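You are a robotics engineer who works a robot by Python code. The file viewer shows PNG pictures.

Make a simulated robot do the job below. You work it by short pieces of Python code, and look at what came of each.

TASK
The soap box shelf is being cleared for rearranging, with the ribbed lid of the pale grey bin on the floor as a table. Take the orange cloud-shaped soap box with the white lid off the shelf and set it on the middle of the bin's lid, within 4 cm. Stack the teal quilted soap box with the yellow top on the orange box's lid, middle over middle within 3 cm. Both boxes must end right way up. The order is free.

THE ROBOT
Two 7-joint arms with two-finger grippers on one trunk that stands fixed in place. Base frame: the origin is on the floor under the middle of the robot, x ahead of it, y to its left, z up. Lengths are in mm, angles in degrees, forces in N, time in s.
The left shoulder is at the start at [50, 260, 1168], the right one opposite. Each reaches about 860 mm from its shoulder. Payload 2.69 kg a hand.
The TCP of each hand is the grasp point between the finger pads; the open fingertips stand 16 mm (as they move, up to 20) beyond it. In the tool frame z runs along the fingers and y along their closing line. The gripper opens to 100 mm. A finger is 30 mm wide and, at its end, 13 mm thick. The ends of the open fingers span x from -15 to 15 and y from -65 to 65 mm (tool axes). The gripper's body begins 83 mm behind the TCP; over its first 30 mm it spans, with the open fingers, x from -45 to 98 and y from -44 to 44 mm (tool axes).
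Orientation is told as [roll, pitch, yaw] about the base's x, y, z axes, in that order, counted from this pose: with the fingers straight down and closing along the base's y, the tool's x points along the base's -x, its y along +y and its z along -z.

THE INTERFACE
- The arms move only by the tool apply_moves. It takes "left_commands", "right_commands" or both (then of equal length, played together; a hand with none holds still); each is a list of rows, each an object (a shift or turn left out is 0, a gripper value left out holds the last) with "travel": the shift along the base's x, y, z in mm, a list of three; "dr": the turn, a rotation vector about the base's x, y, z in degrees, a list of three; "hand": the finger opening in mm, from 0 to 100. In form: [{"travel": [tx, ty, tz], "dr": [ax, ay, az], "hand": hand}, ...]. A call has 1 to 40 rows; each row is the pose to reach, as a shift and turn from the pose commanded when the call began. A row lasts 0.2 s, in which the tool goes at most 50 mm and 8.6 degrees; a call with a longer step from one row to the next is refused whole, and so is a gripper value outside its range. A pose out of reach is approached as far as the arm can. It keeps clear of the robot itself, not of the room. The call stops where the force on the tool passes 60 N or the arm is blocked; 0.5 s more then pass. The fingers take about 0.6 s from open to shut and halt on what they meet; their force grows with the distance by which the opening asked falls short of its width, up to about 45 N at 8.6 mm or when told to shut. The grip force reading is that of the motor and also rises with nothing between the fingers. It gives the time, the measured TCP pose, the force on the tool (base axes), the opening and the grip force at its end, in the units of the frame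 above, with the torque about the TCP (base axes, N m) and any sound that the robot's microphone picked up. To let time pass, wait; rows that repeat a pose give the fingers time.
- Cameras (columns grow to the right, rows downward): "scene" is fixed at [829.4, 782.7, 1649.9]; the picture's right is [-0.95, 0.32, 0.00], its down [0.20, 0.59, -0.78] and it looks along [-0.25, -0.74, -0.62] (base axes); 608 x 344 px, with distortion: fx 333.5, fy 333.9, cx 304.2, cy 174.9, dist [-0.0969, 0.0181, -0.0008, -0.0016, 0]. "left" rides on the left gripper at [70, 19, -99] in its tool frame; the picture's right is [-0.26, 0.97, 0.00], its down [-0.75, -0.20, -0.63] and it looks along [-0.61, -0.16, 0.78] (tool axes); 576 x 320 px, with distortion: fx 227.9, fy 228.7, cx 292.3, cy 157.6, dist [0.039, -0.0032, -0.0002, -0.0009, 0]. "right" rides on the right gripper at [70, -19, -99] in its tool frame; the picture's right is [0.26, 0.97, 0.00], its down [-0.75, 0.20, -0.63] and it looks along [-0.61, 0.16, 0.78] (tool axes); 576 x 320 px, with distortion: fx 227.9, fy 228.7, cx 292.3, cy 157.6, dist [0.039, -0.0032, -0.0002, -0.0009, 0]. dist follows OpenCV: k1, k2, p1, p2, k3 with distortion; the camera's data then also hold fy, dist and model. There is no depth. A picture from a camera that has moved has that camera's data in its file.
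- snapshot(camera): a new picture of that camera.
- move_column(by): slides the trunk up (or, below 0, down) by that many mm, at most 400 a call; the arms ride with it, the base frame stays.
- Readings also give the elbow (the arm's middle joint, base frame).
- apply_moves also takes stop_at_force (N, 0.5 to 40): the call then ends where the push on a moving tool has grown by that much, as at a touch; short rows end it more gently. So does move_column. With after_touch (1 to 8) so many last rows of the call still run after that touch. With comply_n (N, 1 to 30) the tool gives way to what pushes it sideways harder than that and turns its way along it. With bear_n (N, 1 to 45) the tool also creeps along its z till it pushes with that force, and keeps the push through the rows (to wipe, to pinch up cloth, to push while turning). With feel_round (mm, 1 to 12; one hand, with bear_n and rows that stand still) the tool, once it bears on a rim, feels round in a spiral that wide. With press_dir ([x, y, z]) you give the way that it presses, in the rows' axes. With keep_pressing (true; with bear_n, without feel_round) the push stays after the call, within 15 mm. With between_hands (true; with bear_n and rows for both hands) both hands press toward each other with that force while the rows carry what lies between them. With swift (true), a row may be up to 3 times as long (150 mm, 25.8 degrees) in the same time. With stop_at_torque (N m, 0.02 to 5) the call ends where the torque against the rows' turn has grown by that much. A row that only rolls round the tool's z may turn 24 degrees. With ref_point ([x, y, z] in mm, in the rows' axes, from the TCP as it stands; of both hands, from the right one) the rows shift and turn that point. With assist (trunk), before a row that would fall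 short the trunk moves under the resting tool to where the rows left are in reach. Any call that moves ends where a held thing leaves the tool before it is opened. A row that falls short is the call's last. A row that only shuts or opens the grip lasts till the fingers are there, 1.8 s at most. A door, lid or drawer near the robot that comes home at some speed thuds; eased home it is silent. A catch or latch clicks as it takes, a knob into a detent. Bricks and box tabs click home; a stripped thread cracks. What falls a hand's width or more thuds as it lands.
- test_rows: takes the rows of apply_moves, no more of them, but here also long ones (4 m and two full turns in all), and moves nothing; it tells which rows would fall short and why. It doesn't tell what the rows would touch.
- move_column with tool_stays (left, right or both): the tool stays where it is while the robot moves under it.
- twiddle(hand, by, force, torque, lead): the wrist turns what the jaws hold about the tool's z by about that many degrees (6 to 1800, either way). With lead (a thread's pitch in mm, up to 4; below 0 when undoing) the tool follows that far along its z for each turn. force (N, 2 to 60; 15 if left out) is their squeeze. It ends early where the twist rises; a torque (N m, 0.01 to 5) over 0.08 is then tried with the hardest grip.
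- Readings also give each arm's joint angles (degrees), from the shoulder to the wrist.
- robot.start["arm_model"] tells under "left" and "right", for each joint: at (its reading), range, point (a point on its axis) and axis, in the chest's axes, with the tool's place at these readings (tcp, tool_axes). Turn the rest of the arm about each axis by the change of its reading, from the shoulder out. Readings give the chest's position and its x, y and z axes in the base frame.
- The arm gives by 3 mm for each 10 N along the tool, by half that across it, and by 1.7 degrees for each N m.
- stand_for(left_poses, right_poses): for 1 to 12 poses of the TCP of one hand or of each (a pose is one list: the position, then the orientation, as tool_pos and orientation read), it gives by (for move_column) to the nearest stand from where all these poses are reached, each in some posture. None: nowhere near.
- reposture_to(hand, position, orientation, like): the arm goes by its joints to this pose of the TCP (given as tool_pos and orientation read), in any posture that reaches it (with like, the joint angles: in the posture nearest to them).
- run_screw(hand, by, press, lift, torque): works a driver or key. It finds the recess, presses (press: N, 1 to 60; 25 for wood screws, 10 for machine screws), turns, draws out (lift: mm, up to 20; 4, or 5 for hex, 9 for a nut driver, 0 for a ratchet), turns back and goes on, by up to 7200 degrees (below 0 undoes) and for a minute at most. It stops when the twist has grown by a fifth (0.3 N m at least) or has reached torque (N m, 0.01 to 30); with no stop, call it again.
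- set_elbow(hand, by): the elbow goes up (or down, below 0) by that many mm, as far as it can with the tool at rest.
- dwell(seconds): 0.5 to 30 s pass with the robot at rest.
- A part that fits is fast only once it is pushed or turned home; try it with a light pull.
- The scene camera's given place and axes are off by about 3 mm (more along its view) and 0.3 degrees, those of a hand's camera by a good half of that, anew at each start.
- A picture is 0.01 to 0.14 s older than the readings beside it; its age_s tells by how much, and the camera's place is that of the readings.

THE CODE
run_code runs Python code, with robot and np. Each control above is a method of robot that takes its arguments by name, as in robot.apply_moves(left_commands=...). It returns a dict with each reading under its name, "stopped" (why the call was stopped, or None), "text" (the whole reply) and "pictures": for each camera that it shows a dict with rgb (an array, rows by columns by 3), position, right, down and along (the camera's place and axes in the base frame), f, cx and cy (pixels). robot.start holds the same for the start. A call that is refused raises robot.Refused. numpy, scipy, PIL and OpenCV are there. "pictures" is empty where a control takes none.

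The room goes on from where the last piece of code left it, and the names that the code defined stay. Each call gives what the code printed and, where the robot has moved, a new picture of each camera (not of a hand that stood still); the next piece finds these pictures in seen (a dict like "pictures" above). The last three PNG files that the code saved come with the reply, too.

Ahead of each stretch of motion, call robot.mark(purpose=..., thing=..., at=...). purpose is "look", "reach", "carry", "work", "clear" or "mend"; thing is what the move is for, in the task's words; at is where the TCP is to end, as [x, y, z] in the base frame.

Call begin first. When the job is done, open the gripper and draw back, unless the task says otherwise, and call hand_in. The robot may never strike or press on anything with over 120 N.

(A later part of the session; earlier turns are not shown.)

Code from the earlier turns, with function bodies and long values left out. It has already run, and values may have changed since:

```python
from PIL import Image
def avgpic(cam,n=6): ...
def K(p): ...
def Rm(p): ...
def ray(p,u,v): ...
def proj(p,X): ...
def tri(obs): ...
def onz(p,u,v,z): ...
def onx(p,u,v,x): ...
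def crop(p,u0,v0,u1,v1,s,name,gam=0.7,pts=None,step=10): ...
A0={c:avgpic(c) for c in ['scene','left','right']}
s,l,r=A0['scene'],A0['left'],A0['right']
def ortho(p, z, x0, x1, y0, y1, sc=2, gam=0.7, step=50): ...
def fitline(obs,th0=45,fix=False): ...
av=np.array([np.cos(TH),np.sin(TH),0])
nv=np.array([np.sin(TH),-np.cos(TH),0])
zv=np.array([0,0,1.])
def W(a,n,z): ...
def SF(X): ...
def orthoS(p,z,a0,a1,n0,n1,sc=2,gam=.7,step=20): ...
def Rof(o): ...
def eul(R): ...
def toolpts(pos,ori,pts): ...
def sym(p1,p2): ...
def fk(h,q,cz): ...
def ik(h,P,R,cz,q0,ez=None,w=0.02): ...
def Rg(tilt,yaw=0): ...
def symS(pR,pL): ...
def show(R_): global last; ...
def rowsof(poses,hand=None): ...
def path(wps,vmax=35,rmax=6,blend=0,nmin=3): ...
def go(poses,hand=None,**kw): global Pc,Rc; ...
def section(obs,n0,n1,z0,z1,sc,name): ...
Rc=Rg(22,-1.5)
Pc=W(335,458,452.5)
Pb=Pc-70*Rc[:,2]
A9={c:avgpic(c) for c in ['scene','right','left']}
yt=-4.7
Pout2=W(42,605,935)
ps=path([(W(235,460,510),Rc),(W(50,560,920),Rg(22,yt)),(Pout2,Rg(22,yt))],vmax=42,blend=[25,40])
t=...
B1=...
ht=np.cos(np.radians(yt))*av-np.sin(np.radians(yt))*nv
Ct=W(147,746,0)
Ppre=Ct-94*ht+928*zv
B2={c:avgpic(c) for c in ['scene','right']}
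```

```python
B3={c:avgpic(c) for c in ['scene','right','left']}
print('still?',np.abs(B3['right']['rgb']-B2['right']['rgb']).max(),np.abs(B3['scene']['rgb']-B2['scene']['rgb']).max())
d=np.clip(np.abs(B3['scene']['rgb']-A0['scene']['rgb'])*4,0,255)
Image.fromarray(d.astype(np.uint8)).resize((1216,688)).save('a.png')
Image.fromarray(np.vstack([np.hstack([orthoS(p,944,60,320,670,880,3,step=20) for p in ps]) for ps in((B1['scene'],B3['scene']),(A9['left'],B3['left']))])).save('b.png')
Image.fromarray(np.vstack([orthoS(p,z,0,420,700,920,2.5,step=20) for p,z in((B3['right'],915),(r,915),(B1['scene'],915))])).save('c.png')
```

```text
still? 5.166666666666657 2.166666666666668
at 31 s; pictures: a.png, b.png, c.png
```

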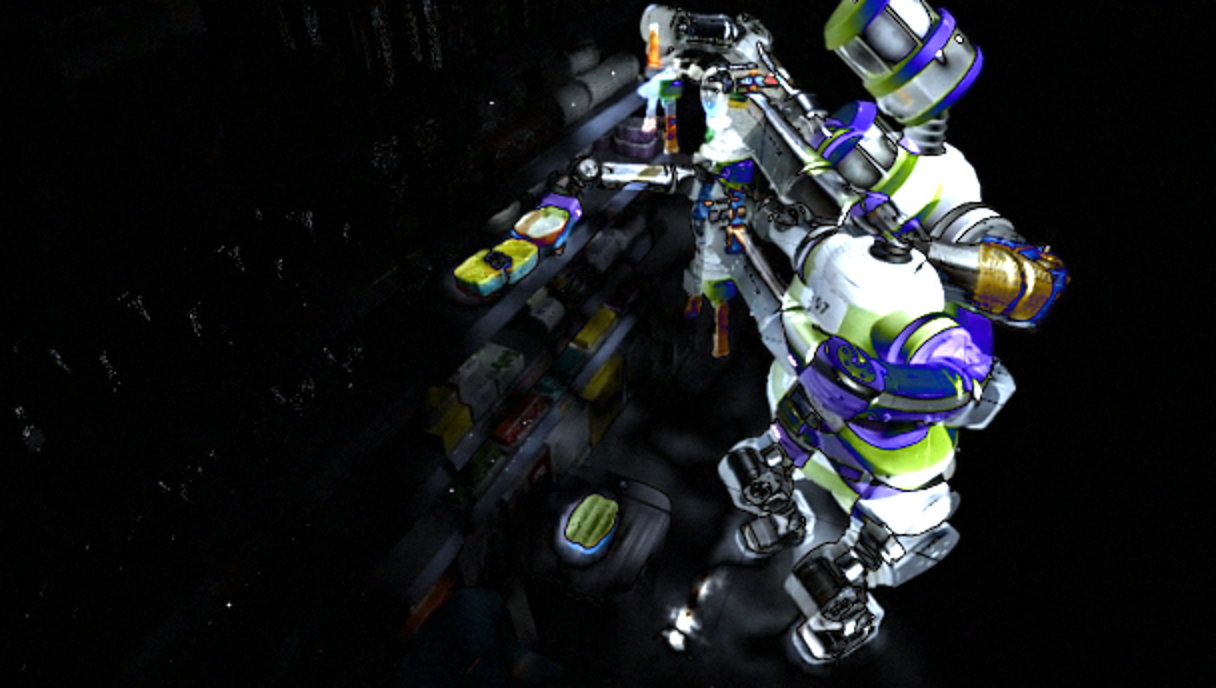

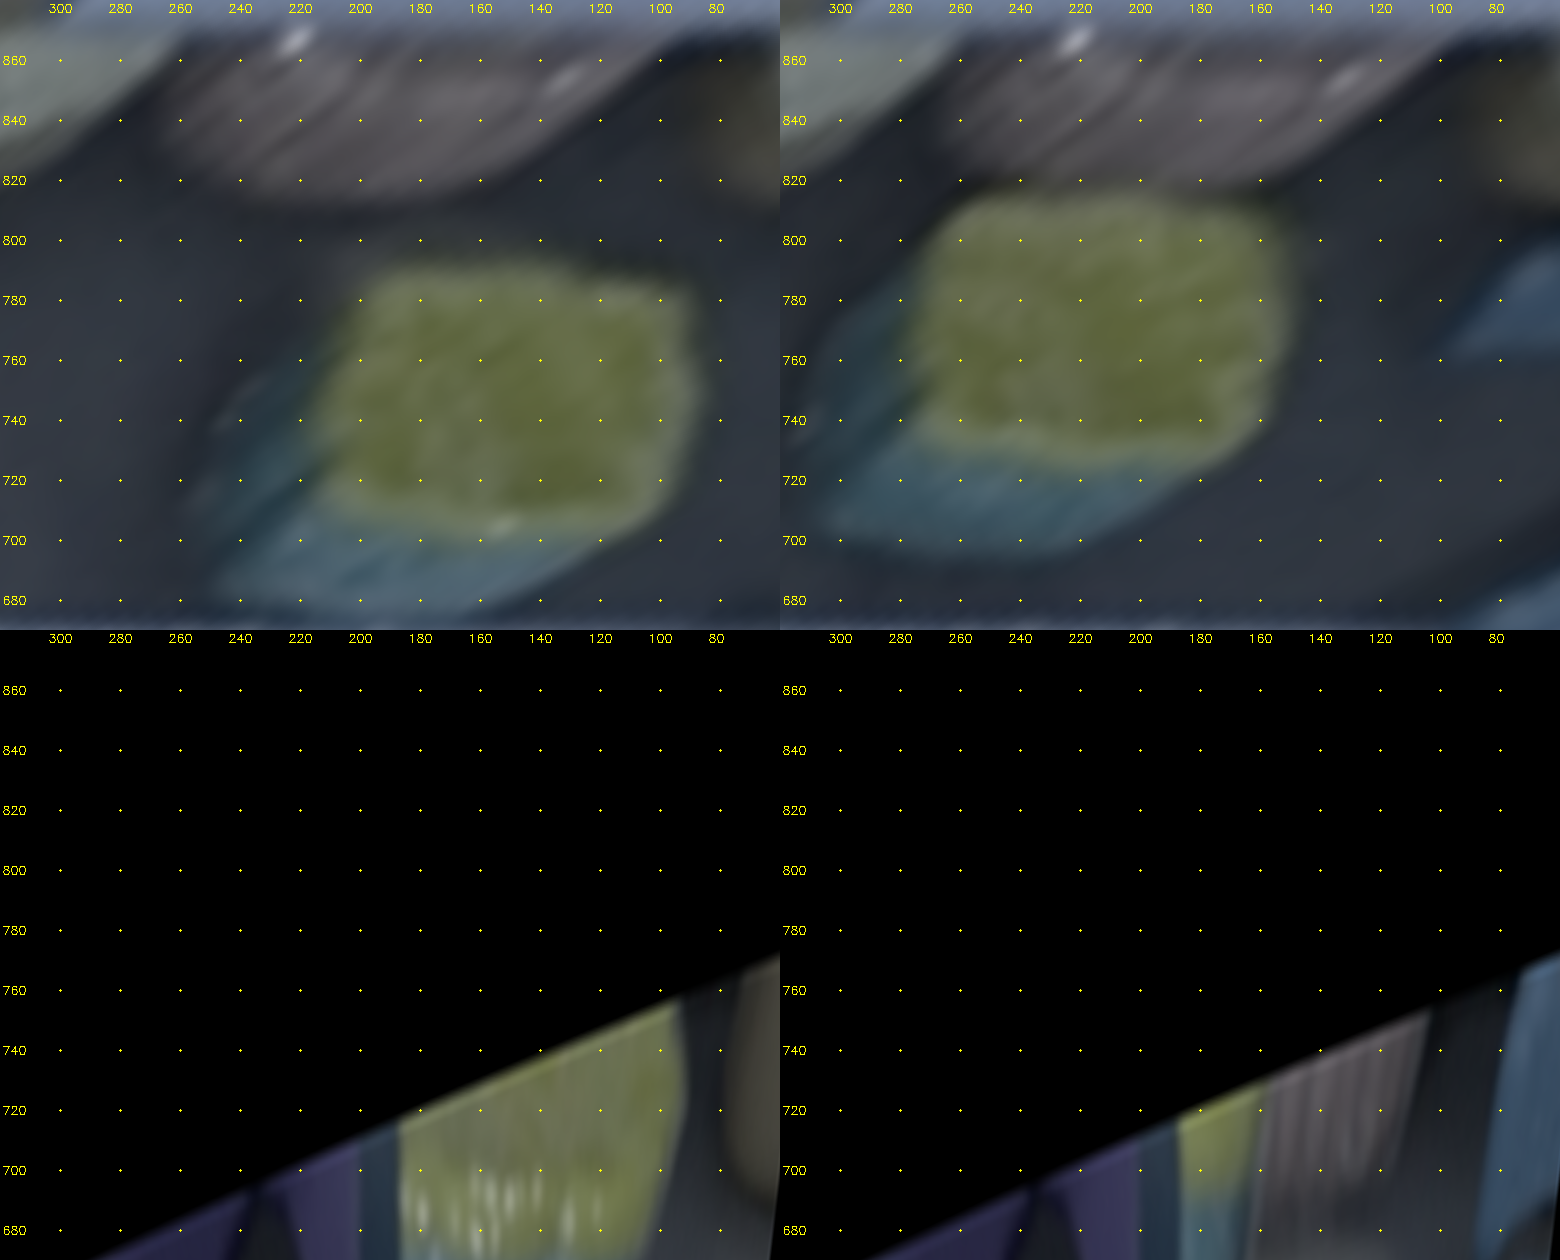

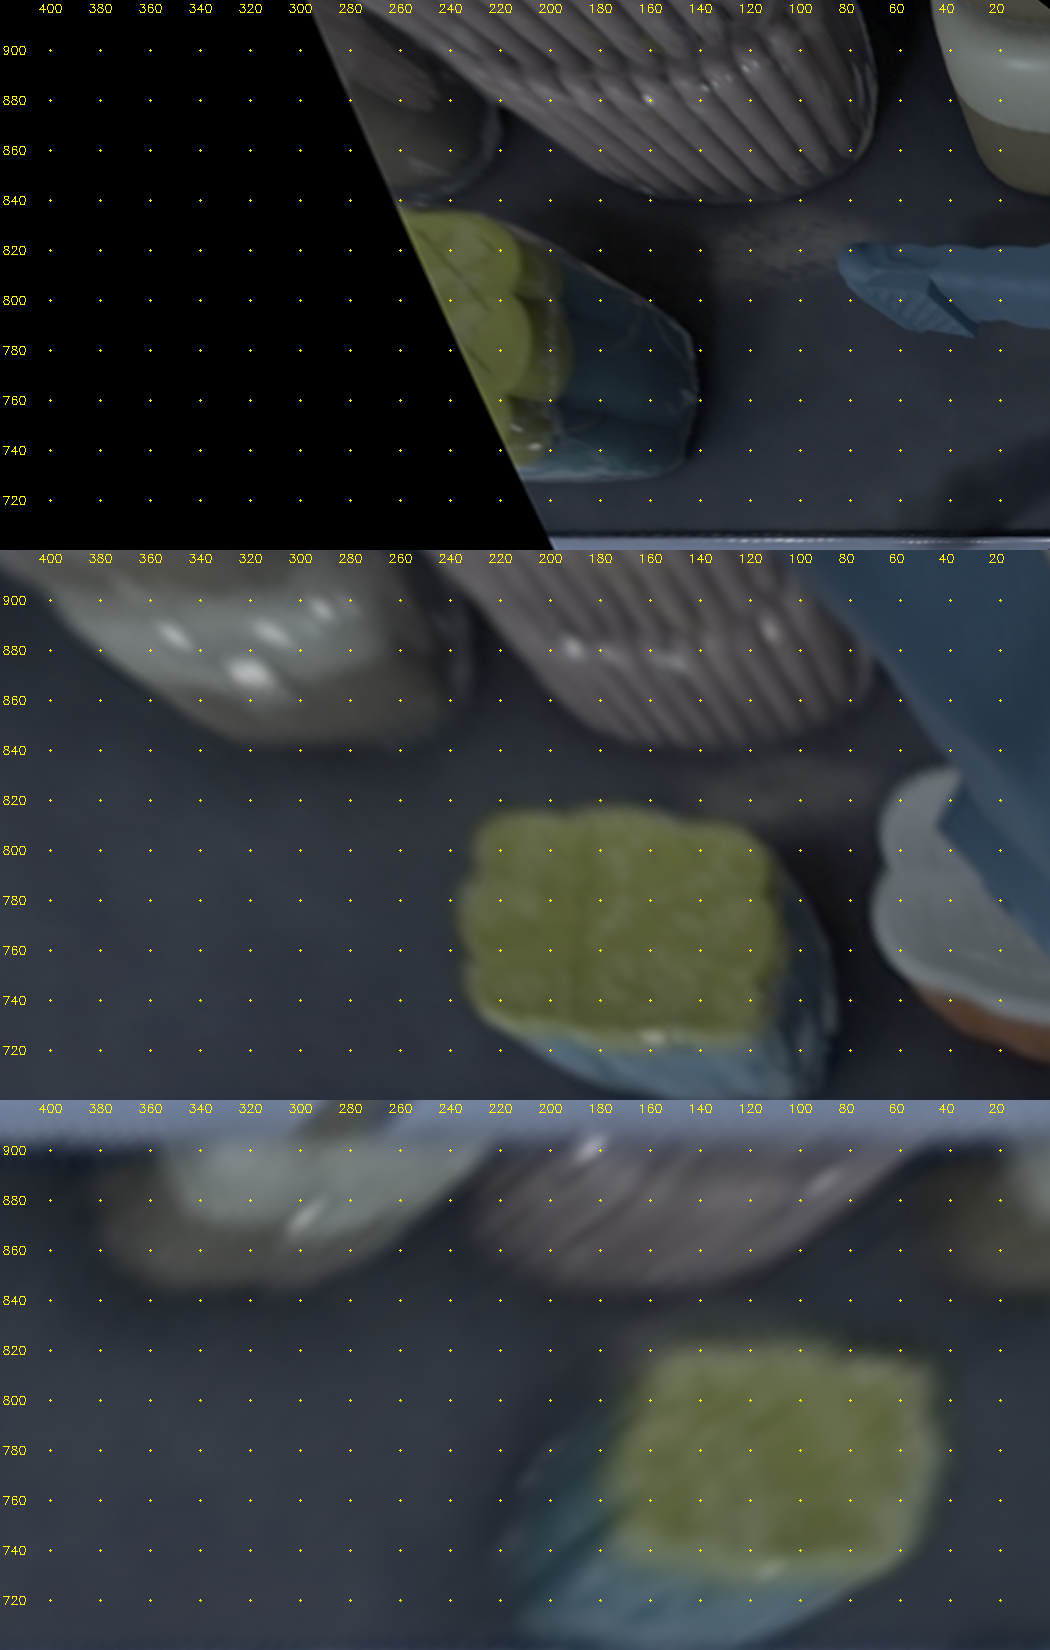

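```python
yt=-3.0
ht=np.cos(np.radians(yt))*av-np.sin(np.radians(yt))*nv
Ct=W(212,769.5,0)
Ppre=Ct-80*ht+928*zv
t=robot.test_rows(right_commands=rowsof([(Ppre,Rg(22,yt)),(Ct-5*ht+928*zv,Rg(22,yt)),(W(200,590,944),Rg(22,yt)),(W(340,458,600),Rg(22,0)),(W(345,458,495),Rg(22,0))]))['text'];print(t)
robot.mark(purpose='reach',thing='teal quilted soap box',at=list(Ppre))
R_=go(path([(Ppre,Rg(22,yt))],vmax=22))
B4={c:avgpic(c) for c in ['scene','right']}
crop(B4['right'],0,0,576,320,3,'a.png',step=20)
crop(B4['scene'],200,60,400,200,8,'b.png')
Image.fromarray(np.vstack([orthoS(p,944,70,290,690,840,5,step=10) for p in (B3['right'],B4['right'])])).save('c.png')
```

```text
every row is in reach
stopped None clock 32.3
tcp [634.8, -448.3, 928.5] SF [131.9 765.9 928.5] ori [-0.3, 68.0, -138.3] toolz [ 92.6   4.8 -37.5] tooly [-5.3 99.9 -0.2]
F [-0.6, -0.6, 0.6] F_SF [-0.8  0.   0.6] T [0.02, 0.0, 0.03] w 100.0 gf 0.0
q [59.3, 65.0, -37.7, 73.6, -62.3, 58.0, -48.7] elbow [-260.7  526.3  908.6] chest [-0.6, -0.0, 971.9]
["right joints allow a turn about the tool's z of: [230.0, -120.0]"]
at 32 s; pictures: scene, right, a.png, b.png, c.png
```

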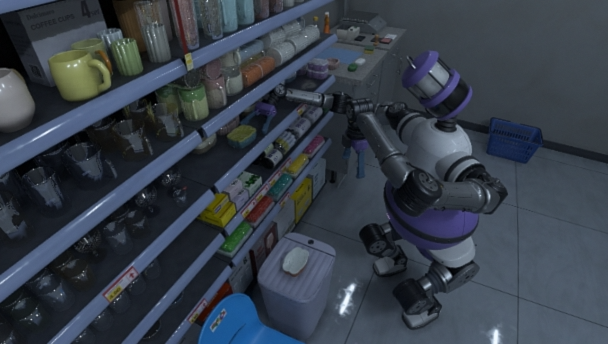

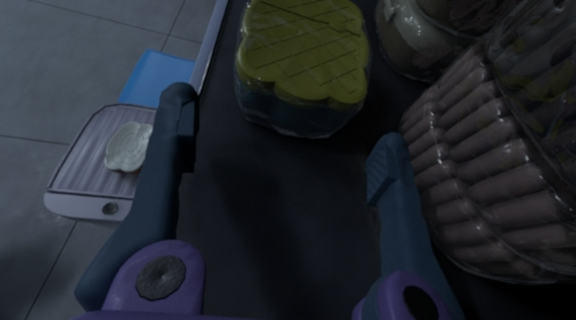

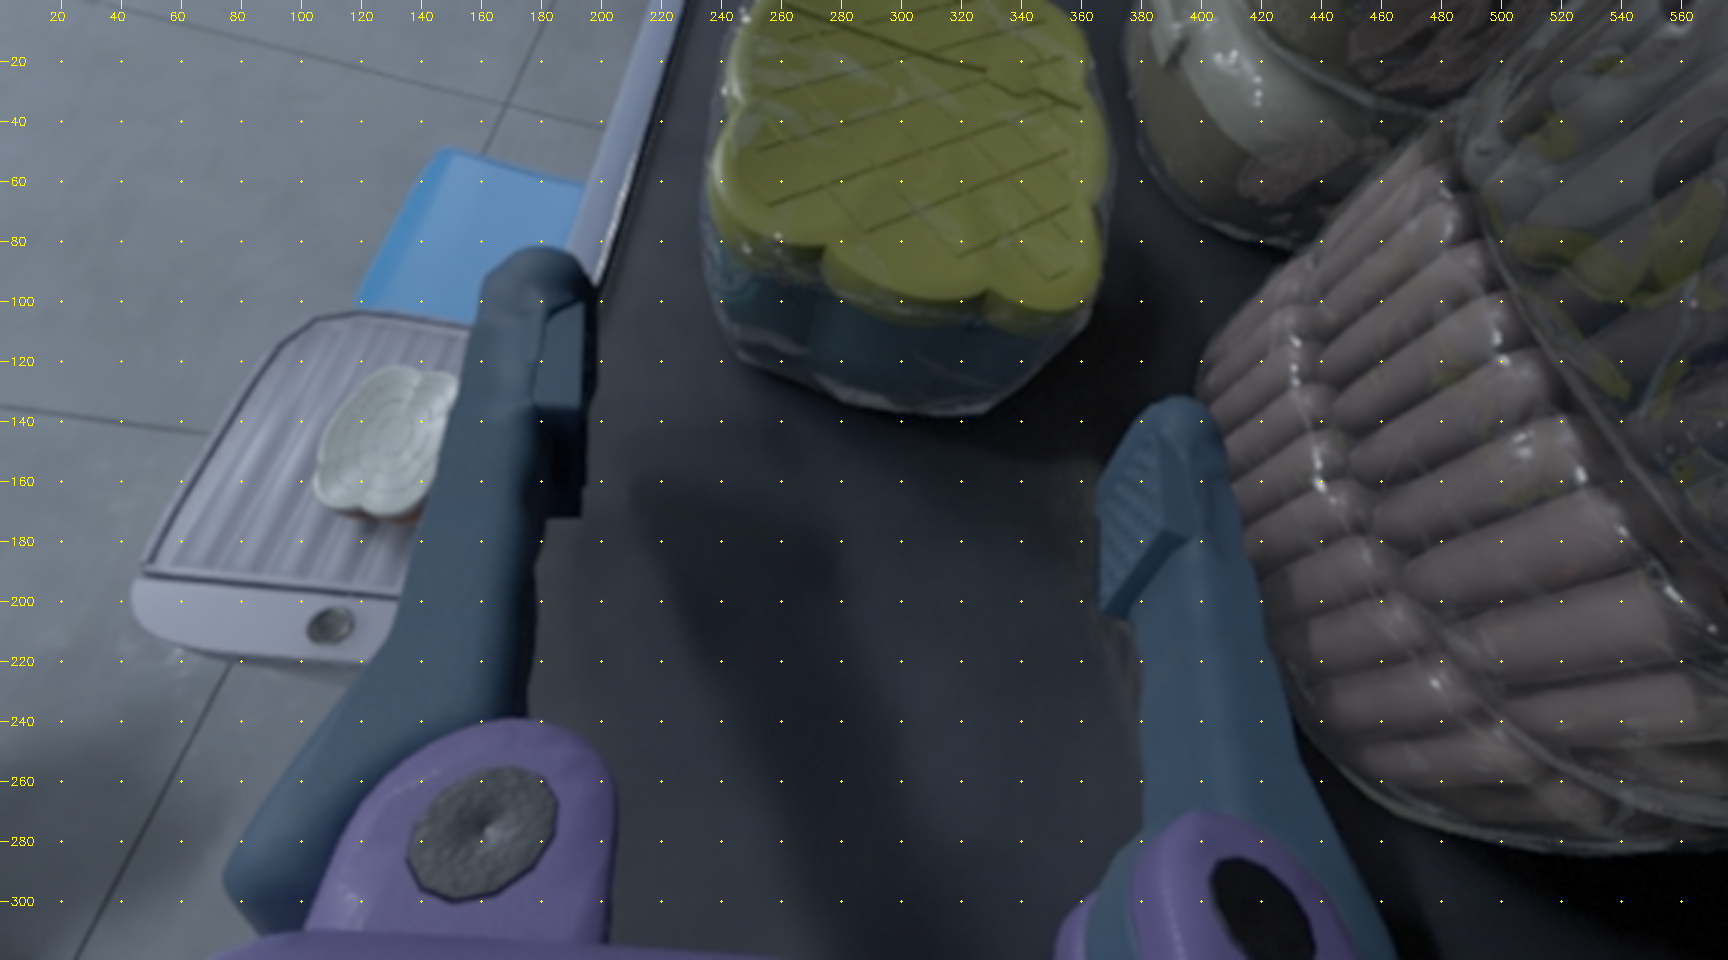

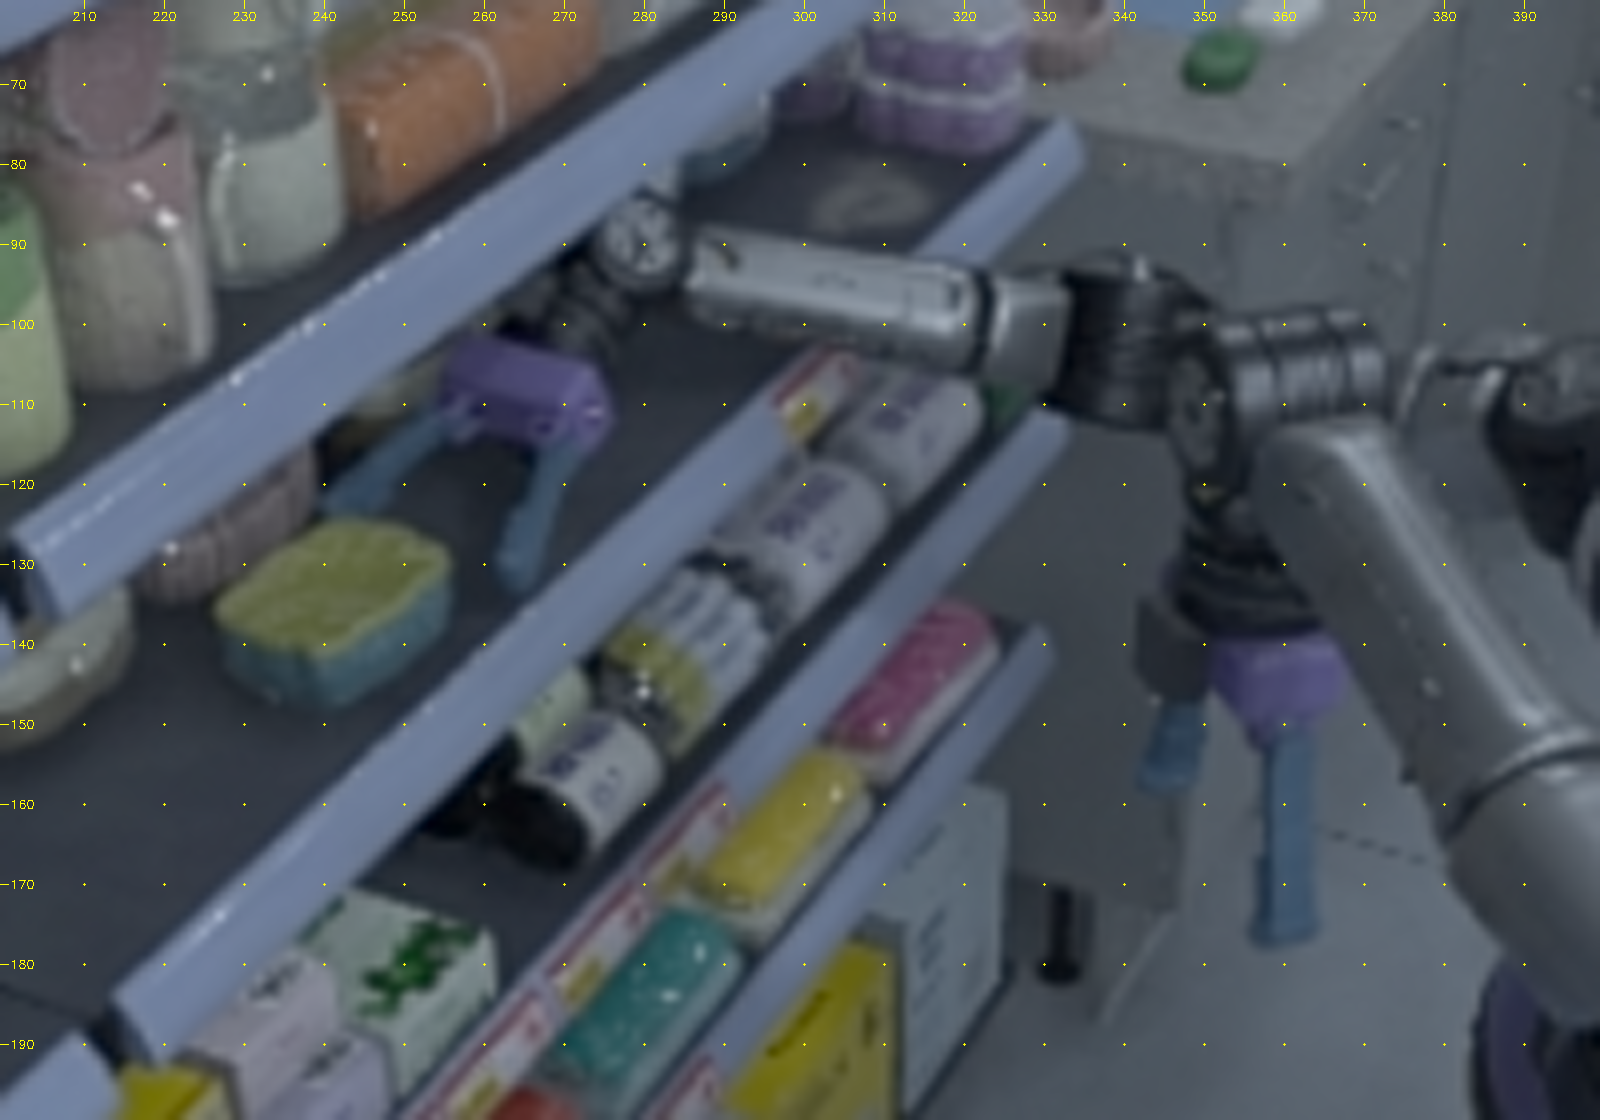

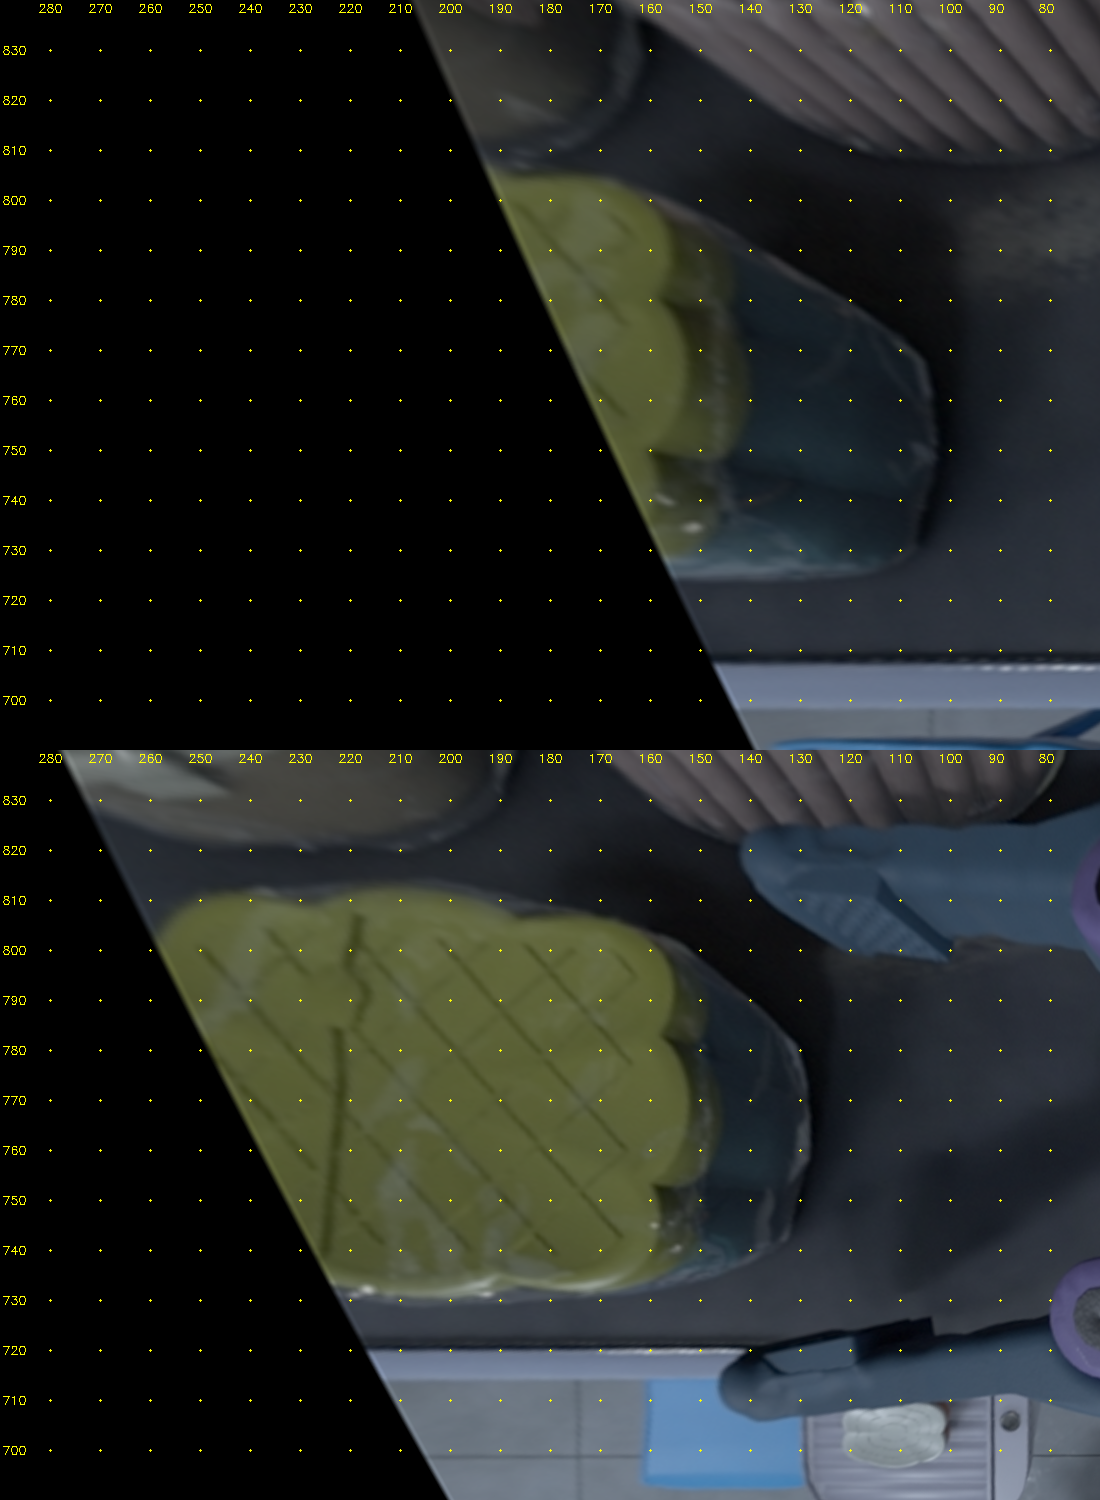

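```python
yt=-3.3
ht=np.cos(np.radians(yt))*av-np.sin(np.radians(yt))*nv
Ct=W(209,770,0)
Pg=Ct-9*ht+927*zv
robot.mark(purpose='reach',thing='teal quilted soap box',at=list(Pg))
R_=go(path([(Pg,Rg(22,yt))],vmax=18))
B5={c:avgpic(c) for c in ['scene','right']}
crop(B5['right'],0,0,576,320,3,'a.png',step=20)
crop(B5['scene'],200,60,400,200,8,'b.png')
Image.fromarray(orthoS(B5['right'],944,70,290,690,840,5,step=10)).save('c.png')
```

```text
stopped None clock 33.9
tcp [683.9, -403.4, 925.6] SF [198.3 768.8 925.6] ori [-0.4, 68.0, -138.3] toolz [ 92.6   4.6 -37.5] tooly [-5.1 99.9 -0.3]
F [-0.8, 0.0, 0.0] F_SF [-0.6 -0.6  0. ] T [-0.04, 0.0, 0.02] w 100.0 gf 0.1
q [65.9, 55.0, -41.7, 67.2, -69.4, 56.9, -46.1] elbow [-201.9  537.3  904.9] chest [-0.5, -0.0, 971.9]
["right joints allow a turn about the tool's z of: [230.0, -120.0]"]
at 34 s; pictures: scene, right, a.png, b.png, c.png
```

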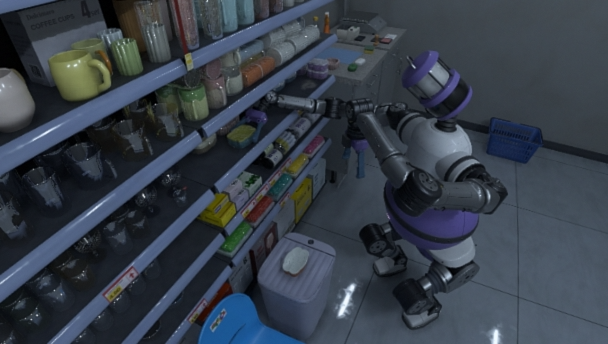

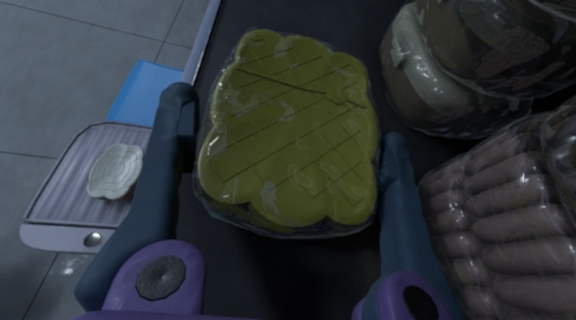

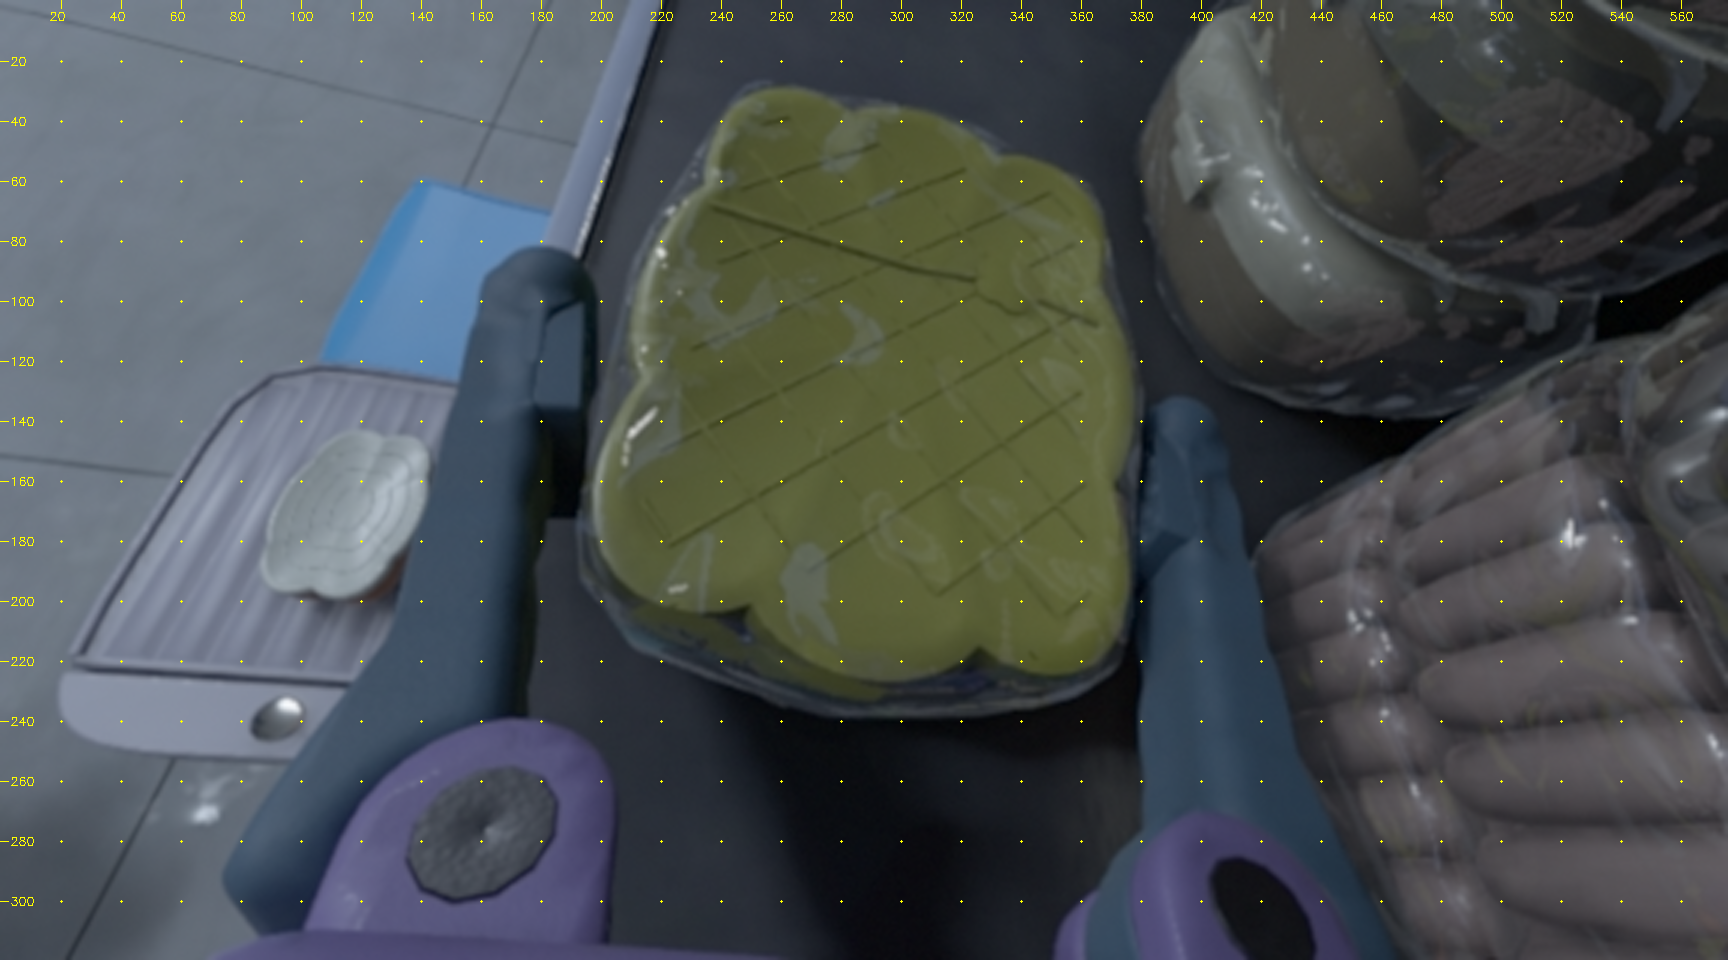

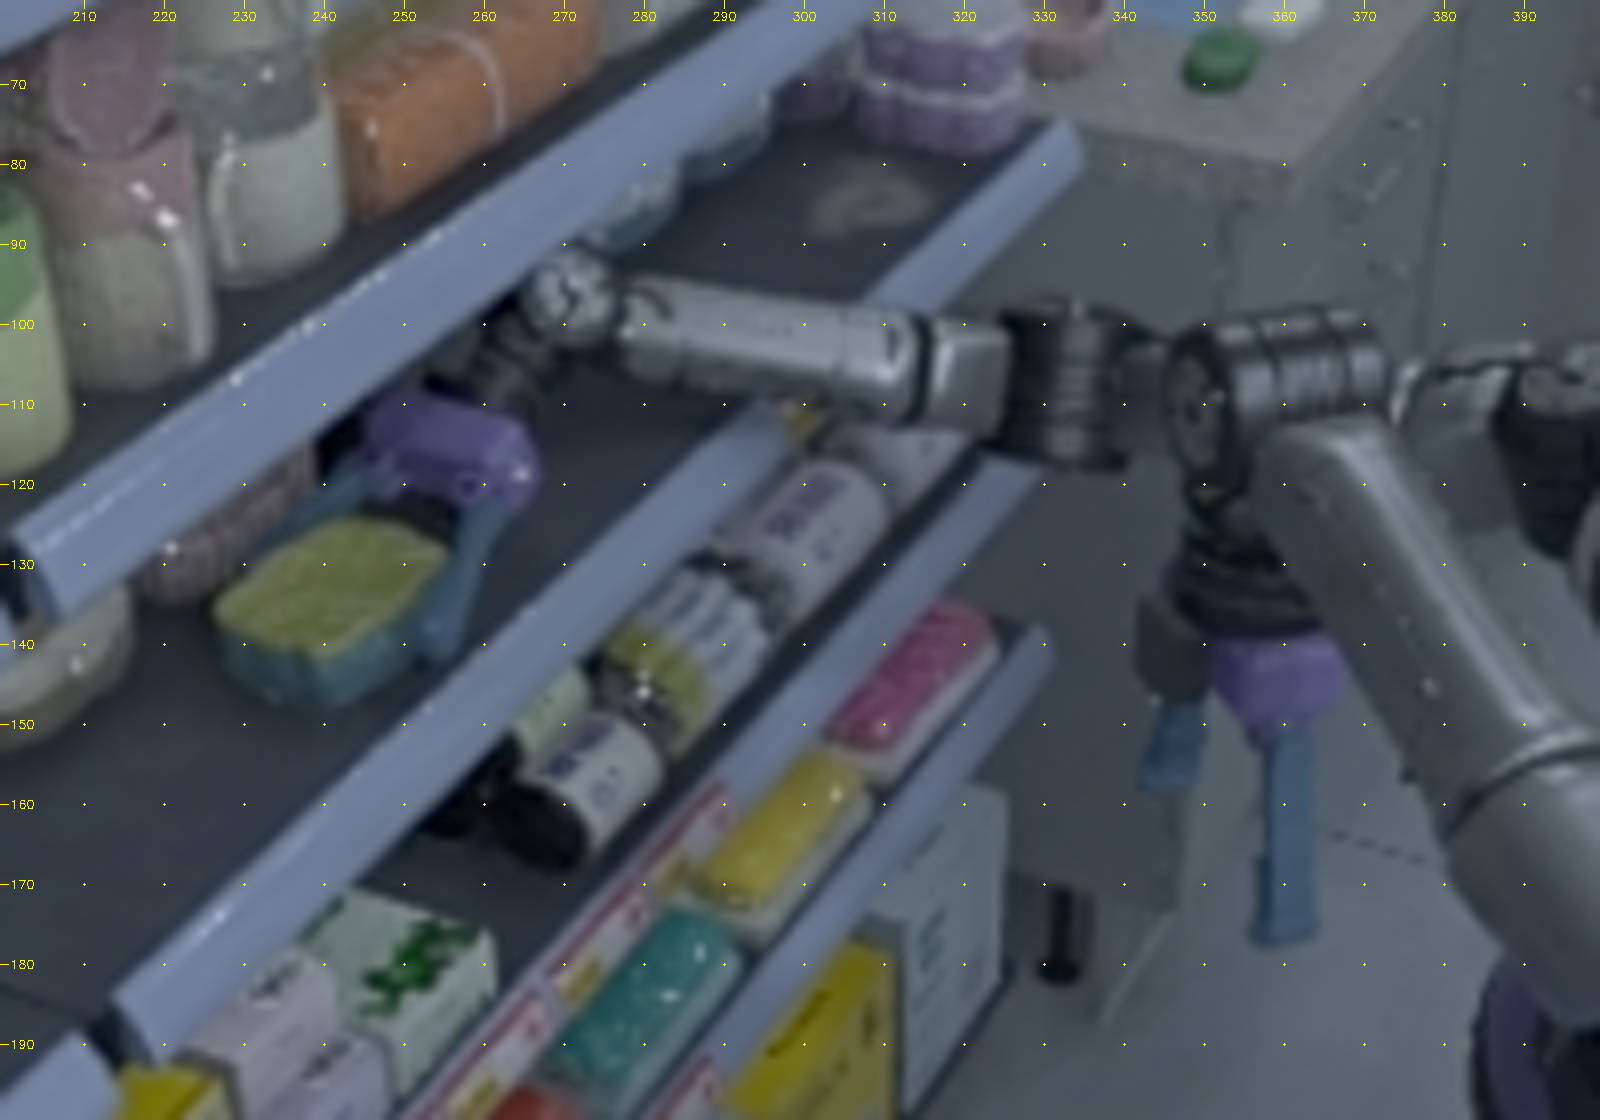

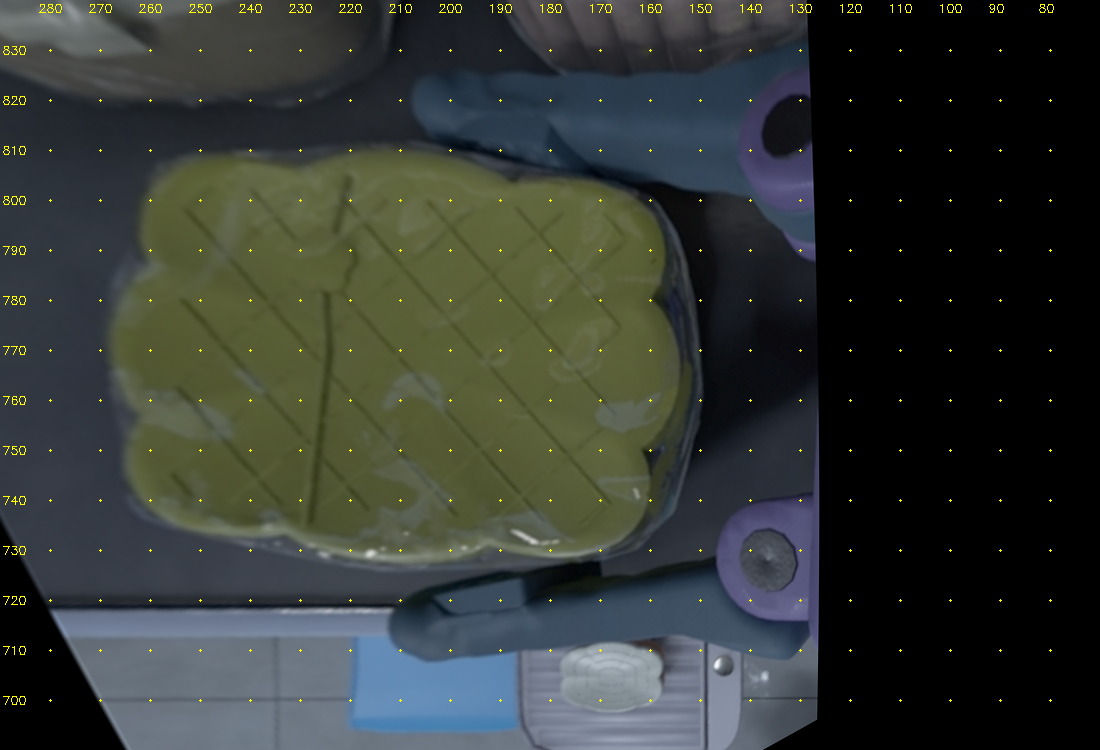

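```python
R_=go([(Pc,Rc)]*2,hand=82)
if R_['right_grip_force']>20 and R_['right_grip_width']>86:
    Pl=Pc+16*zv-3*nv
    robot.mark(purpose='carry',thing='teal quilted soap box',at=list(Pl))
    R_=go(path([(Pl,Rc)],vmax=12))
B6={c:avgpic(c) for c in ['scene','right','left']}
crop(B6['right'],0,0,576,320,3,'a.png',step=20)
crop(B6['scene'],200,80,320,180,10,'b.png')
Image.fromarray(np.hstack([orthoS(B6['right'],960,110,290,690,840,4,step=10),orthoS(B6['left'],462,260,440,385,535,4,step=10)])).save('c.png')
```

```text
stopped None clock 34.8
tcp [684.1, -403.4, 925.8] SF [198.5 769.  925.8] ori [-0.4, 68.1, -138.4] toolz [ 92.7   4.8 -37.3] tooly [-5.3 99.9 -0.3]
F [0.3, 0.3, 0.2] F_SF [ 0.4 -0.   0.2] T [0.0, 0.02, 0.01] w 92.1 gf 39.0
q [66.0, 55.0, -41.7, 67.1, -69.4, 56.9, -46.1] elbow [-201.9  537.3  904.9] chest [-0.5, -0.0, 971.9]
["right joints allow a turn about the tool's z of: [230.0, -120.0]"]
stopped None clock 36.0
tcp [682.1, -400.8, 941.0] SF [198.9 765.7 941. ] ori [-0.4, 68.0, -138.3] toolz [ 92.6   4.6 -37.5] tooly [-5.1 99.9 -0.3]
F [0.3, 0.0, -1.2] F_SF [ 0.2  0.2 -1.2] T [0.01, 0.0, -0.01] w 92.1 gf 39.2
q [67.8, 55.2, -42.0, 67.7, -70.2, 57.8, -44.2] elbow [-199.1  539.4  911.3] chest [-0.4, -0.0, 971.9]
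["right joints allow a turn about the tool's z of: [220.0, -130.0]"]
at 36 s; pictures: scene, right, a.png, b.png, c.png
```

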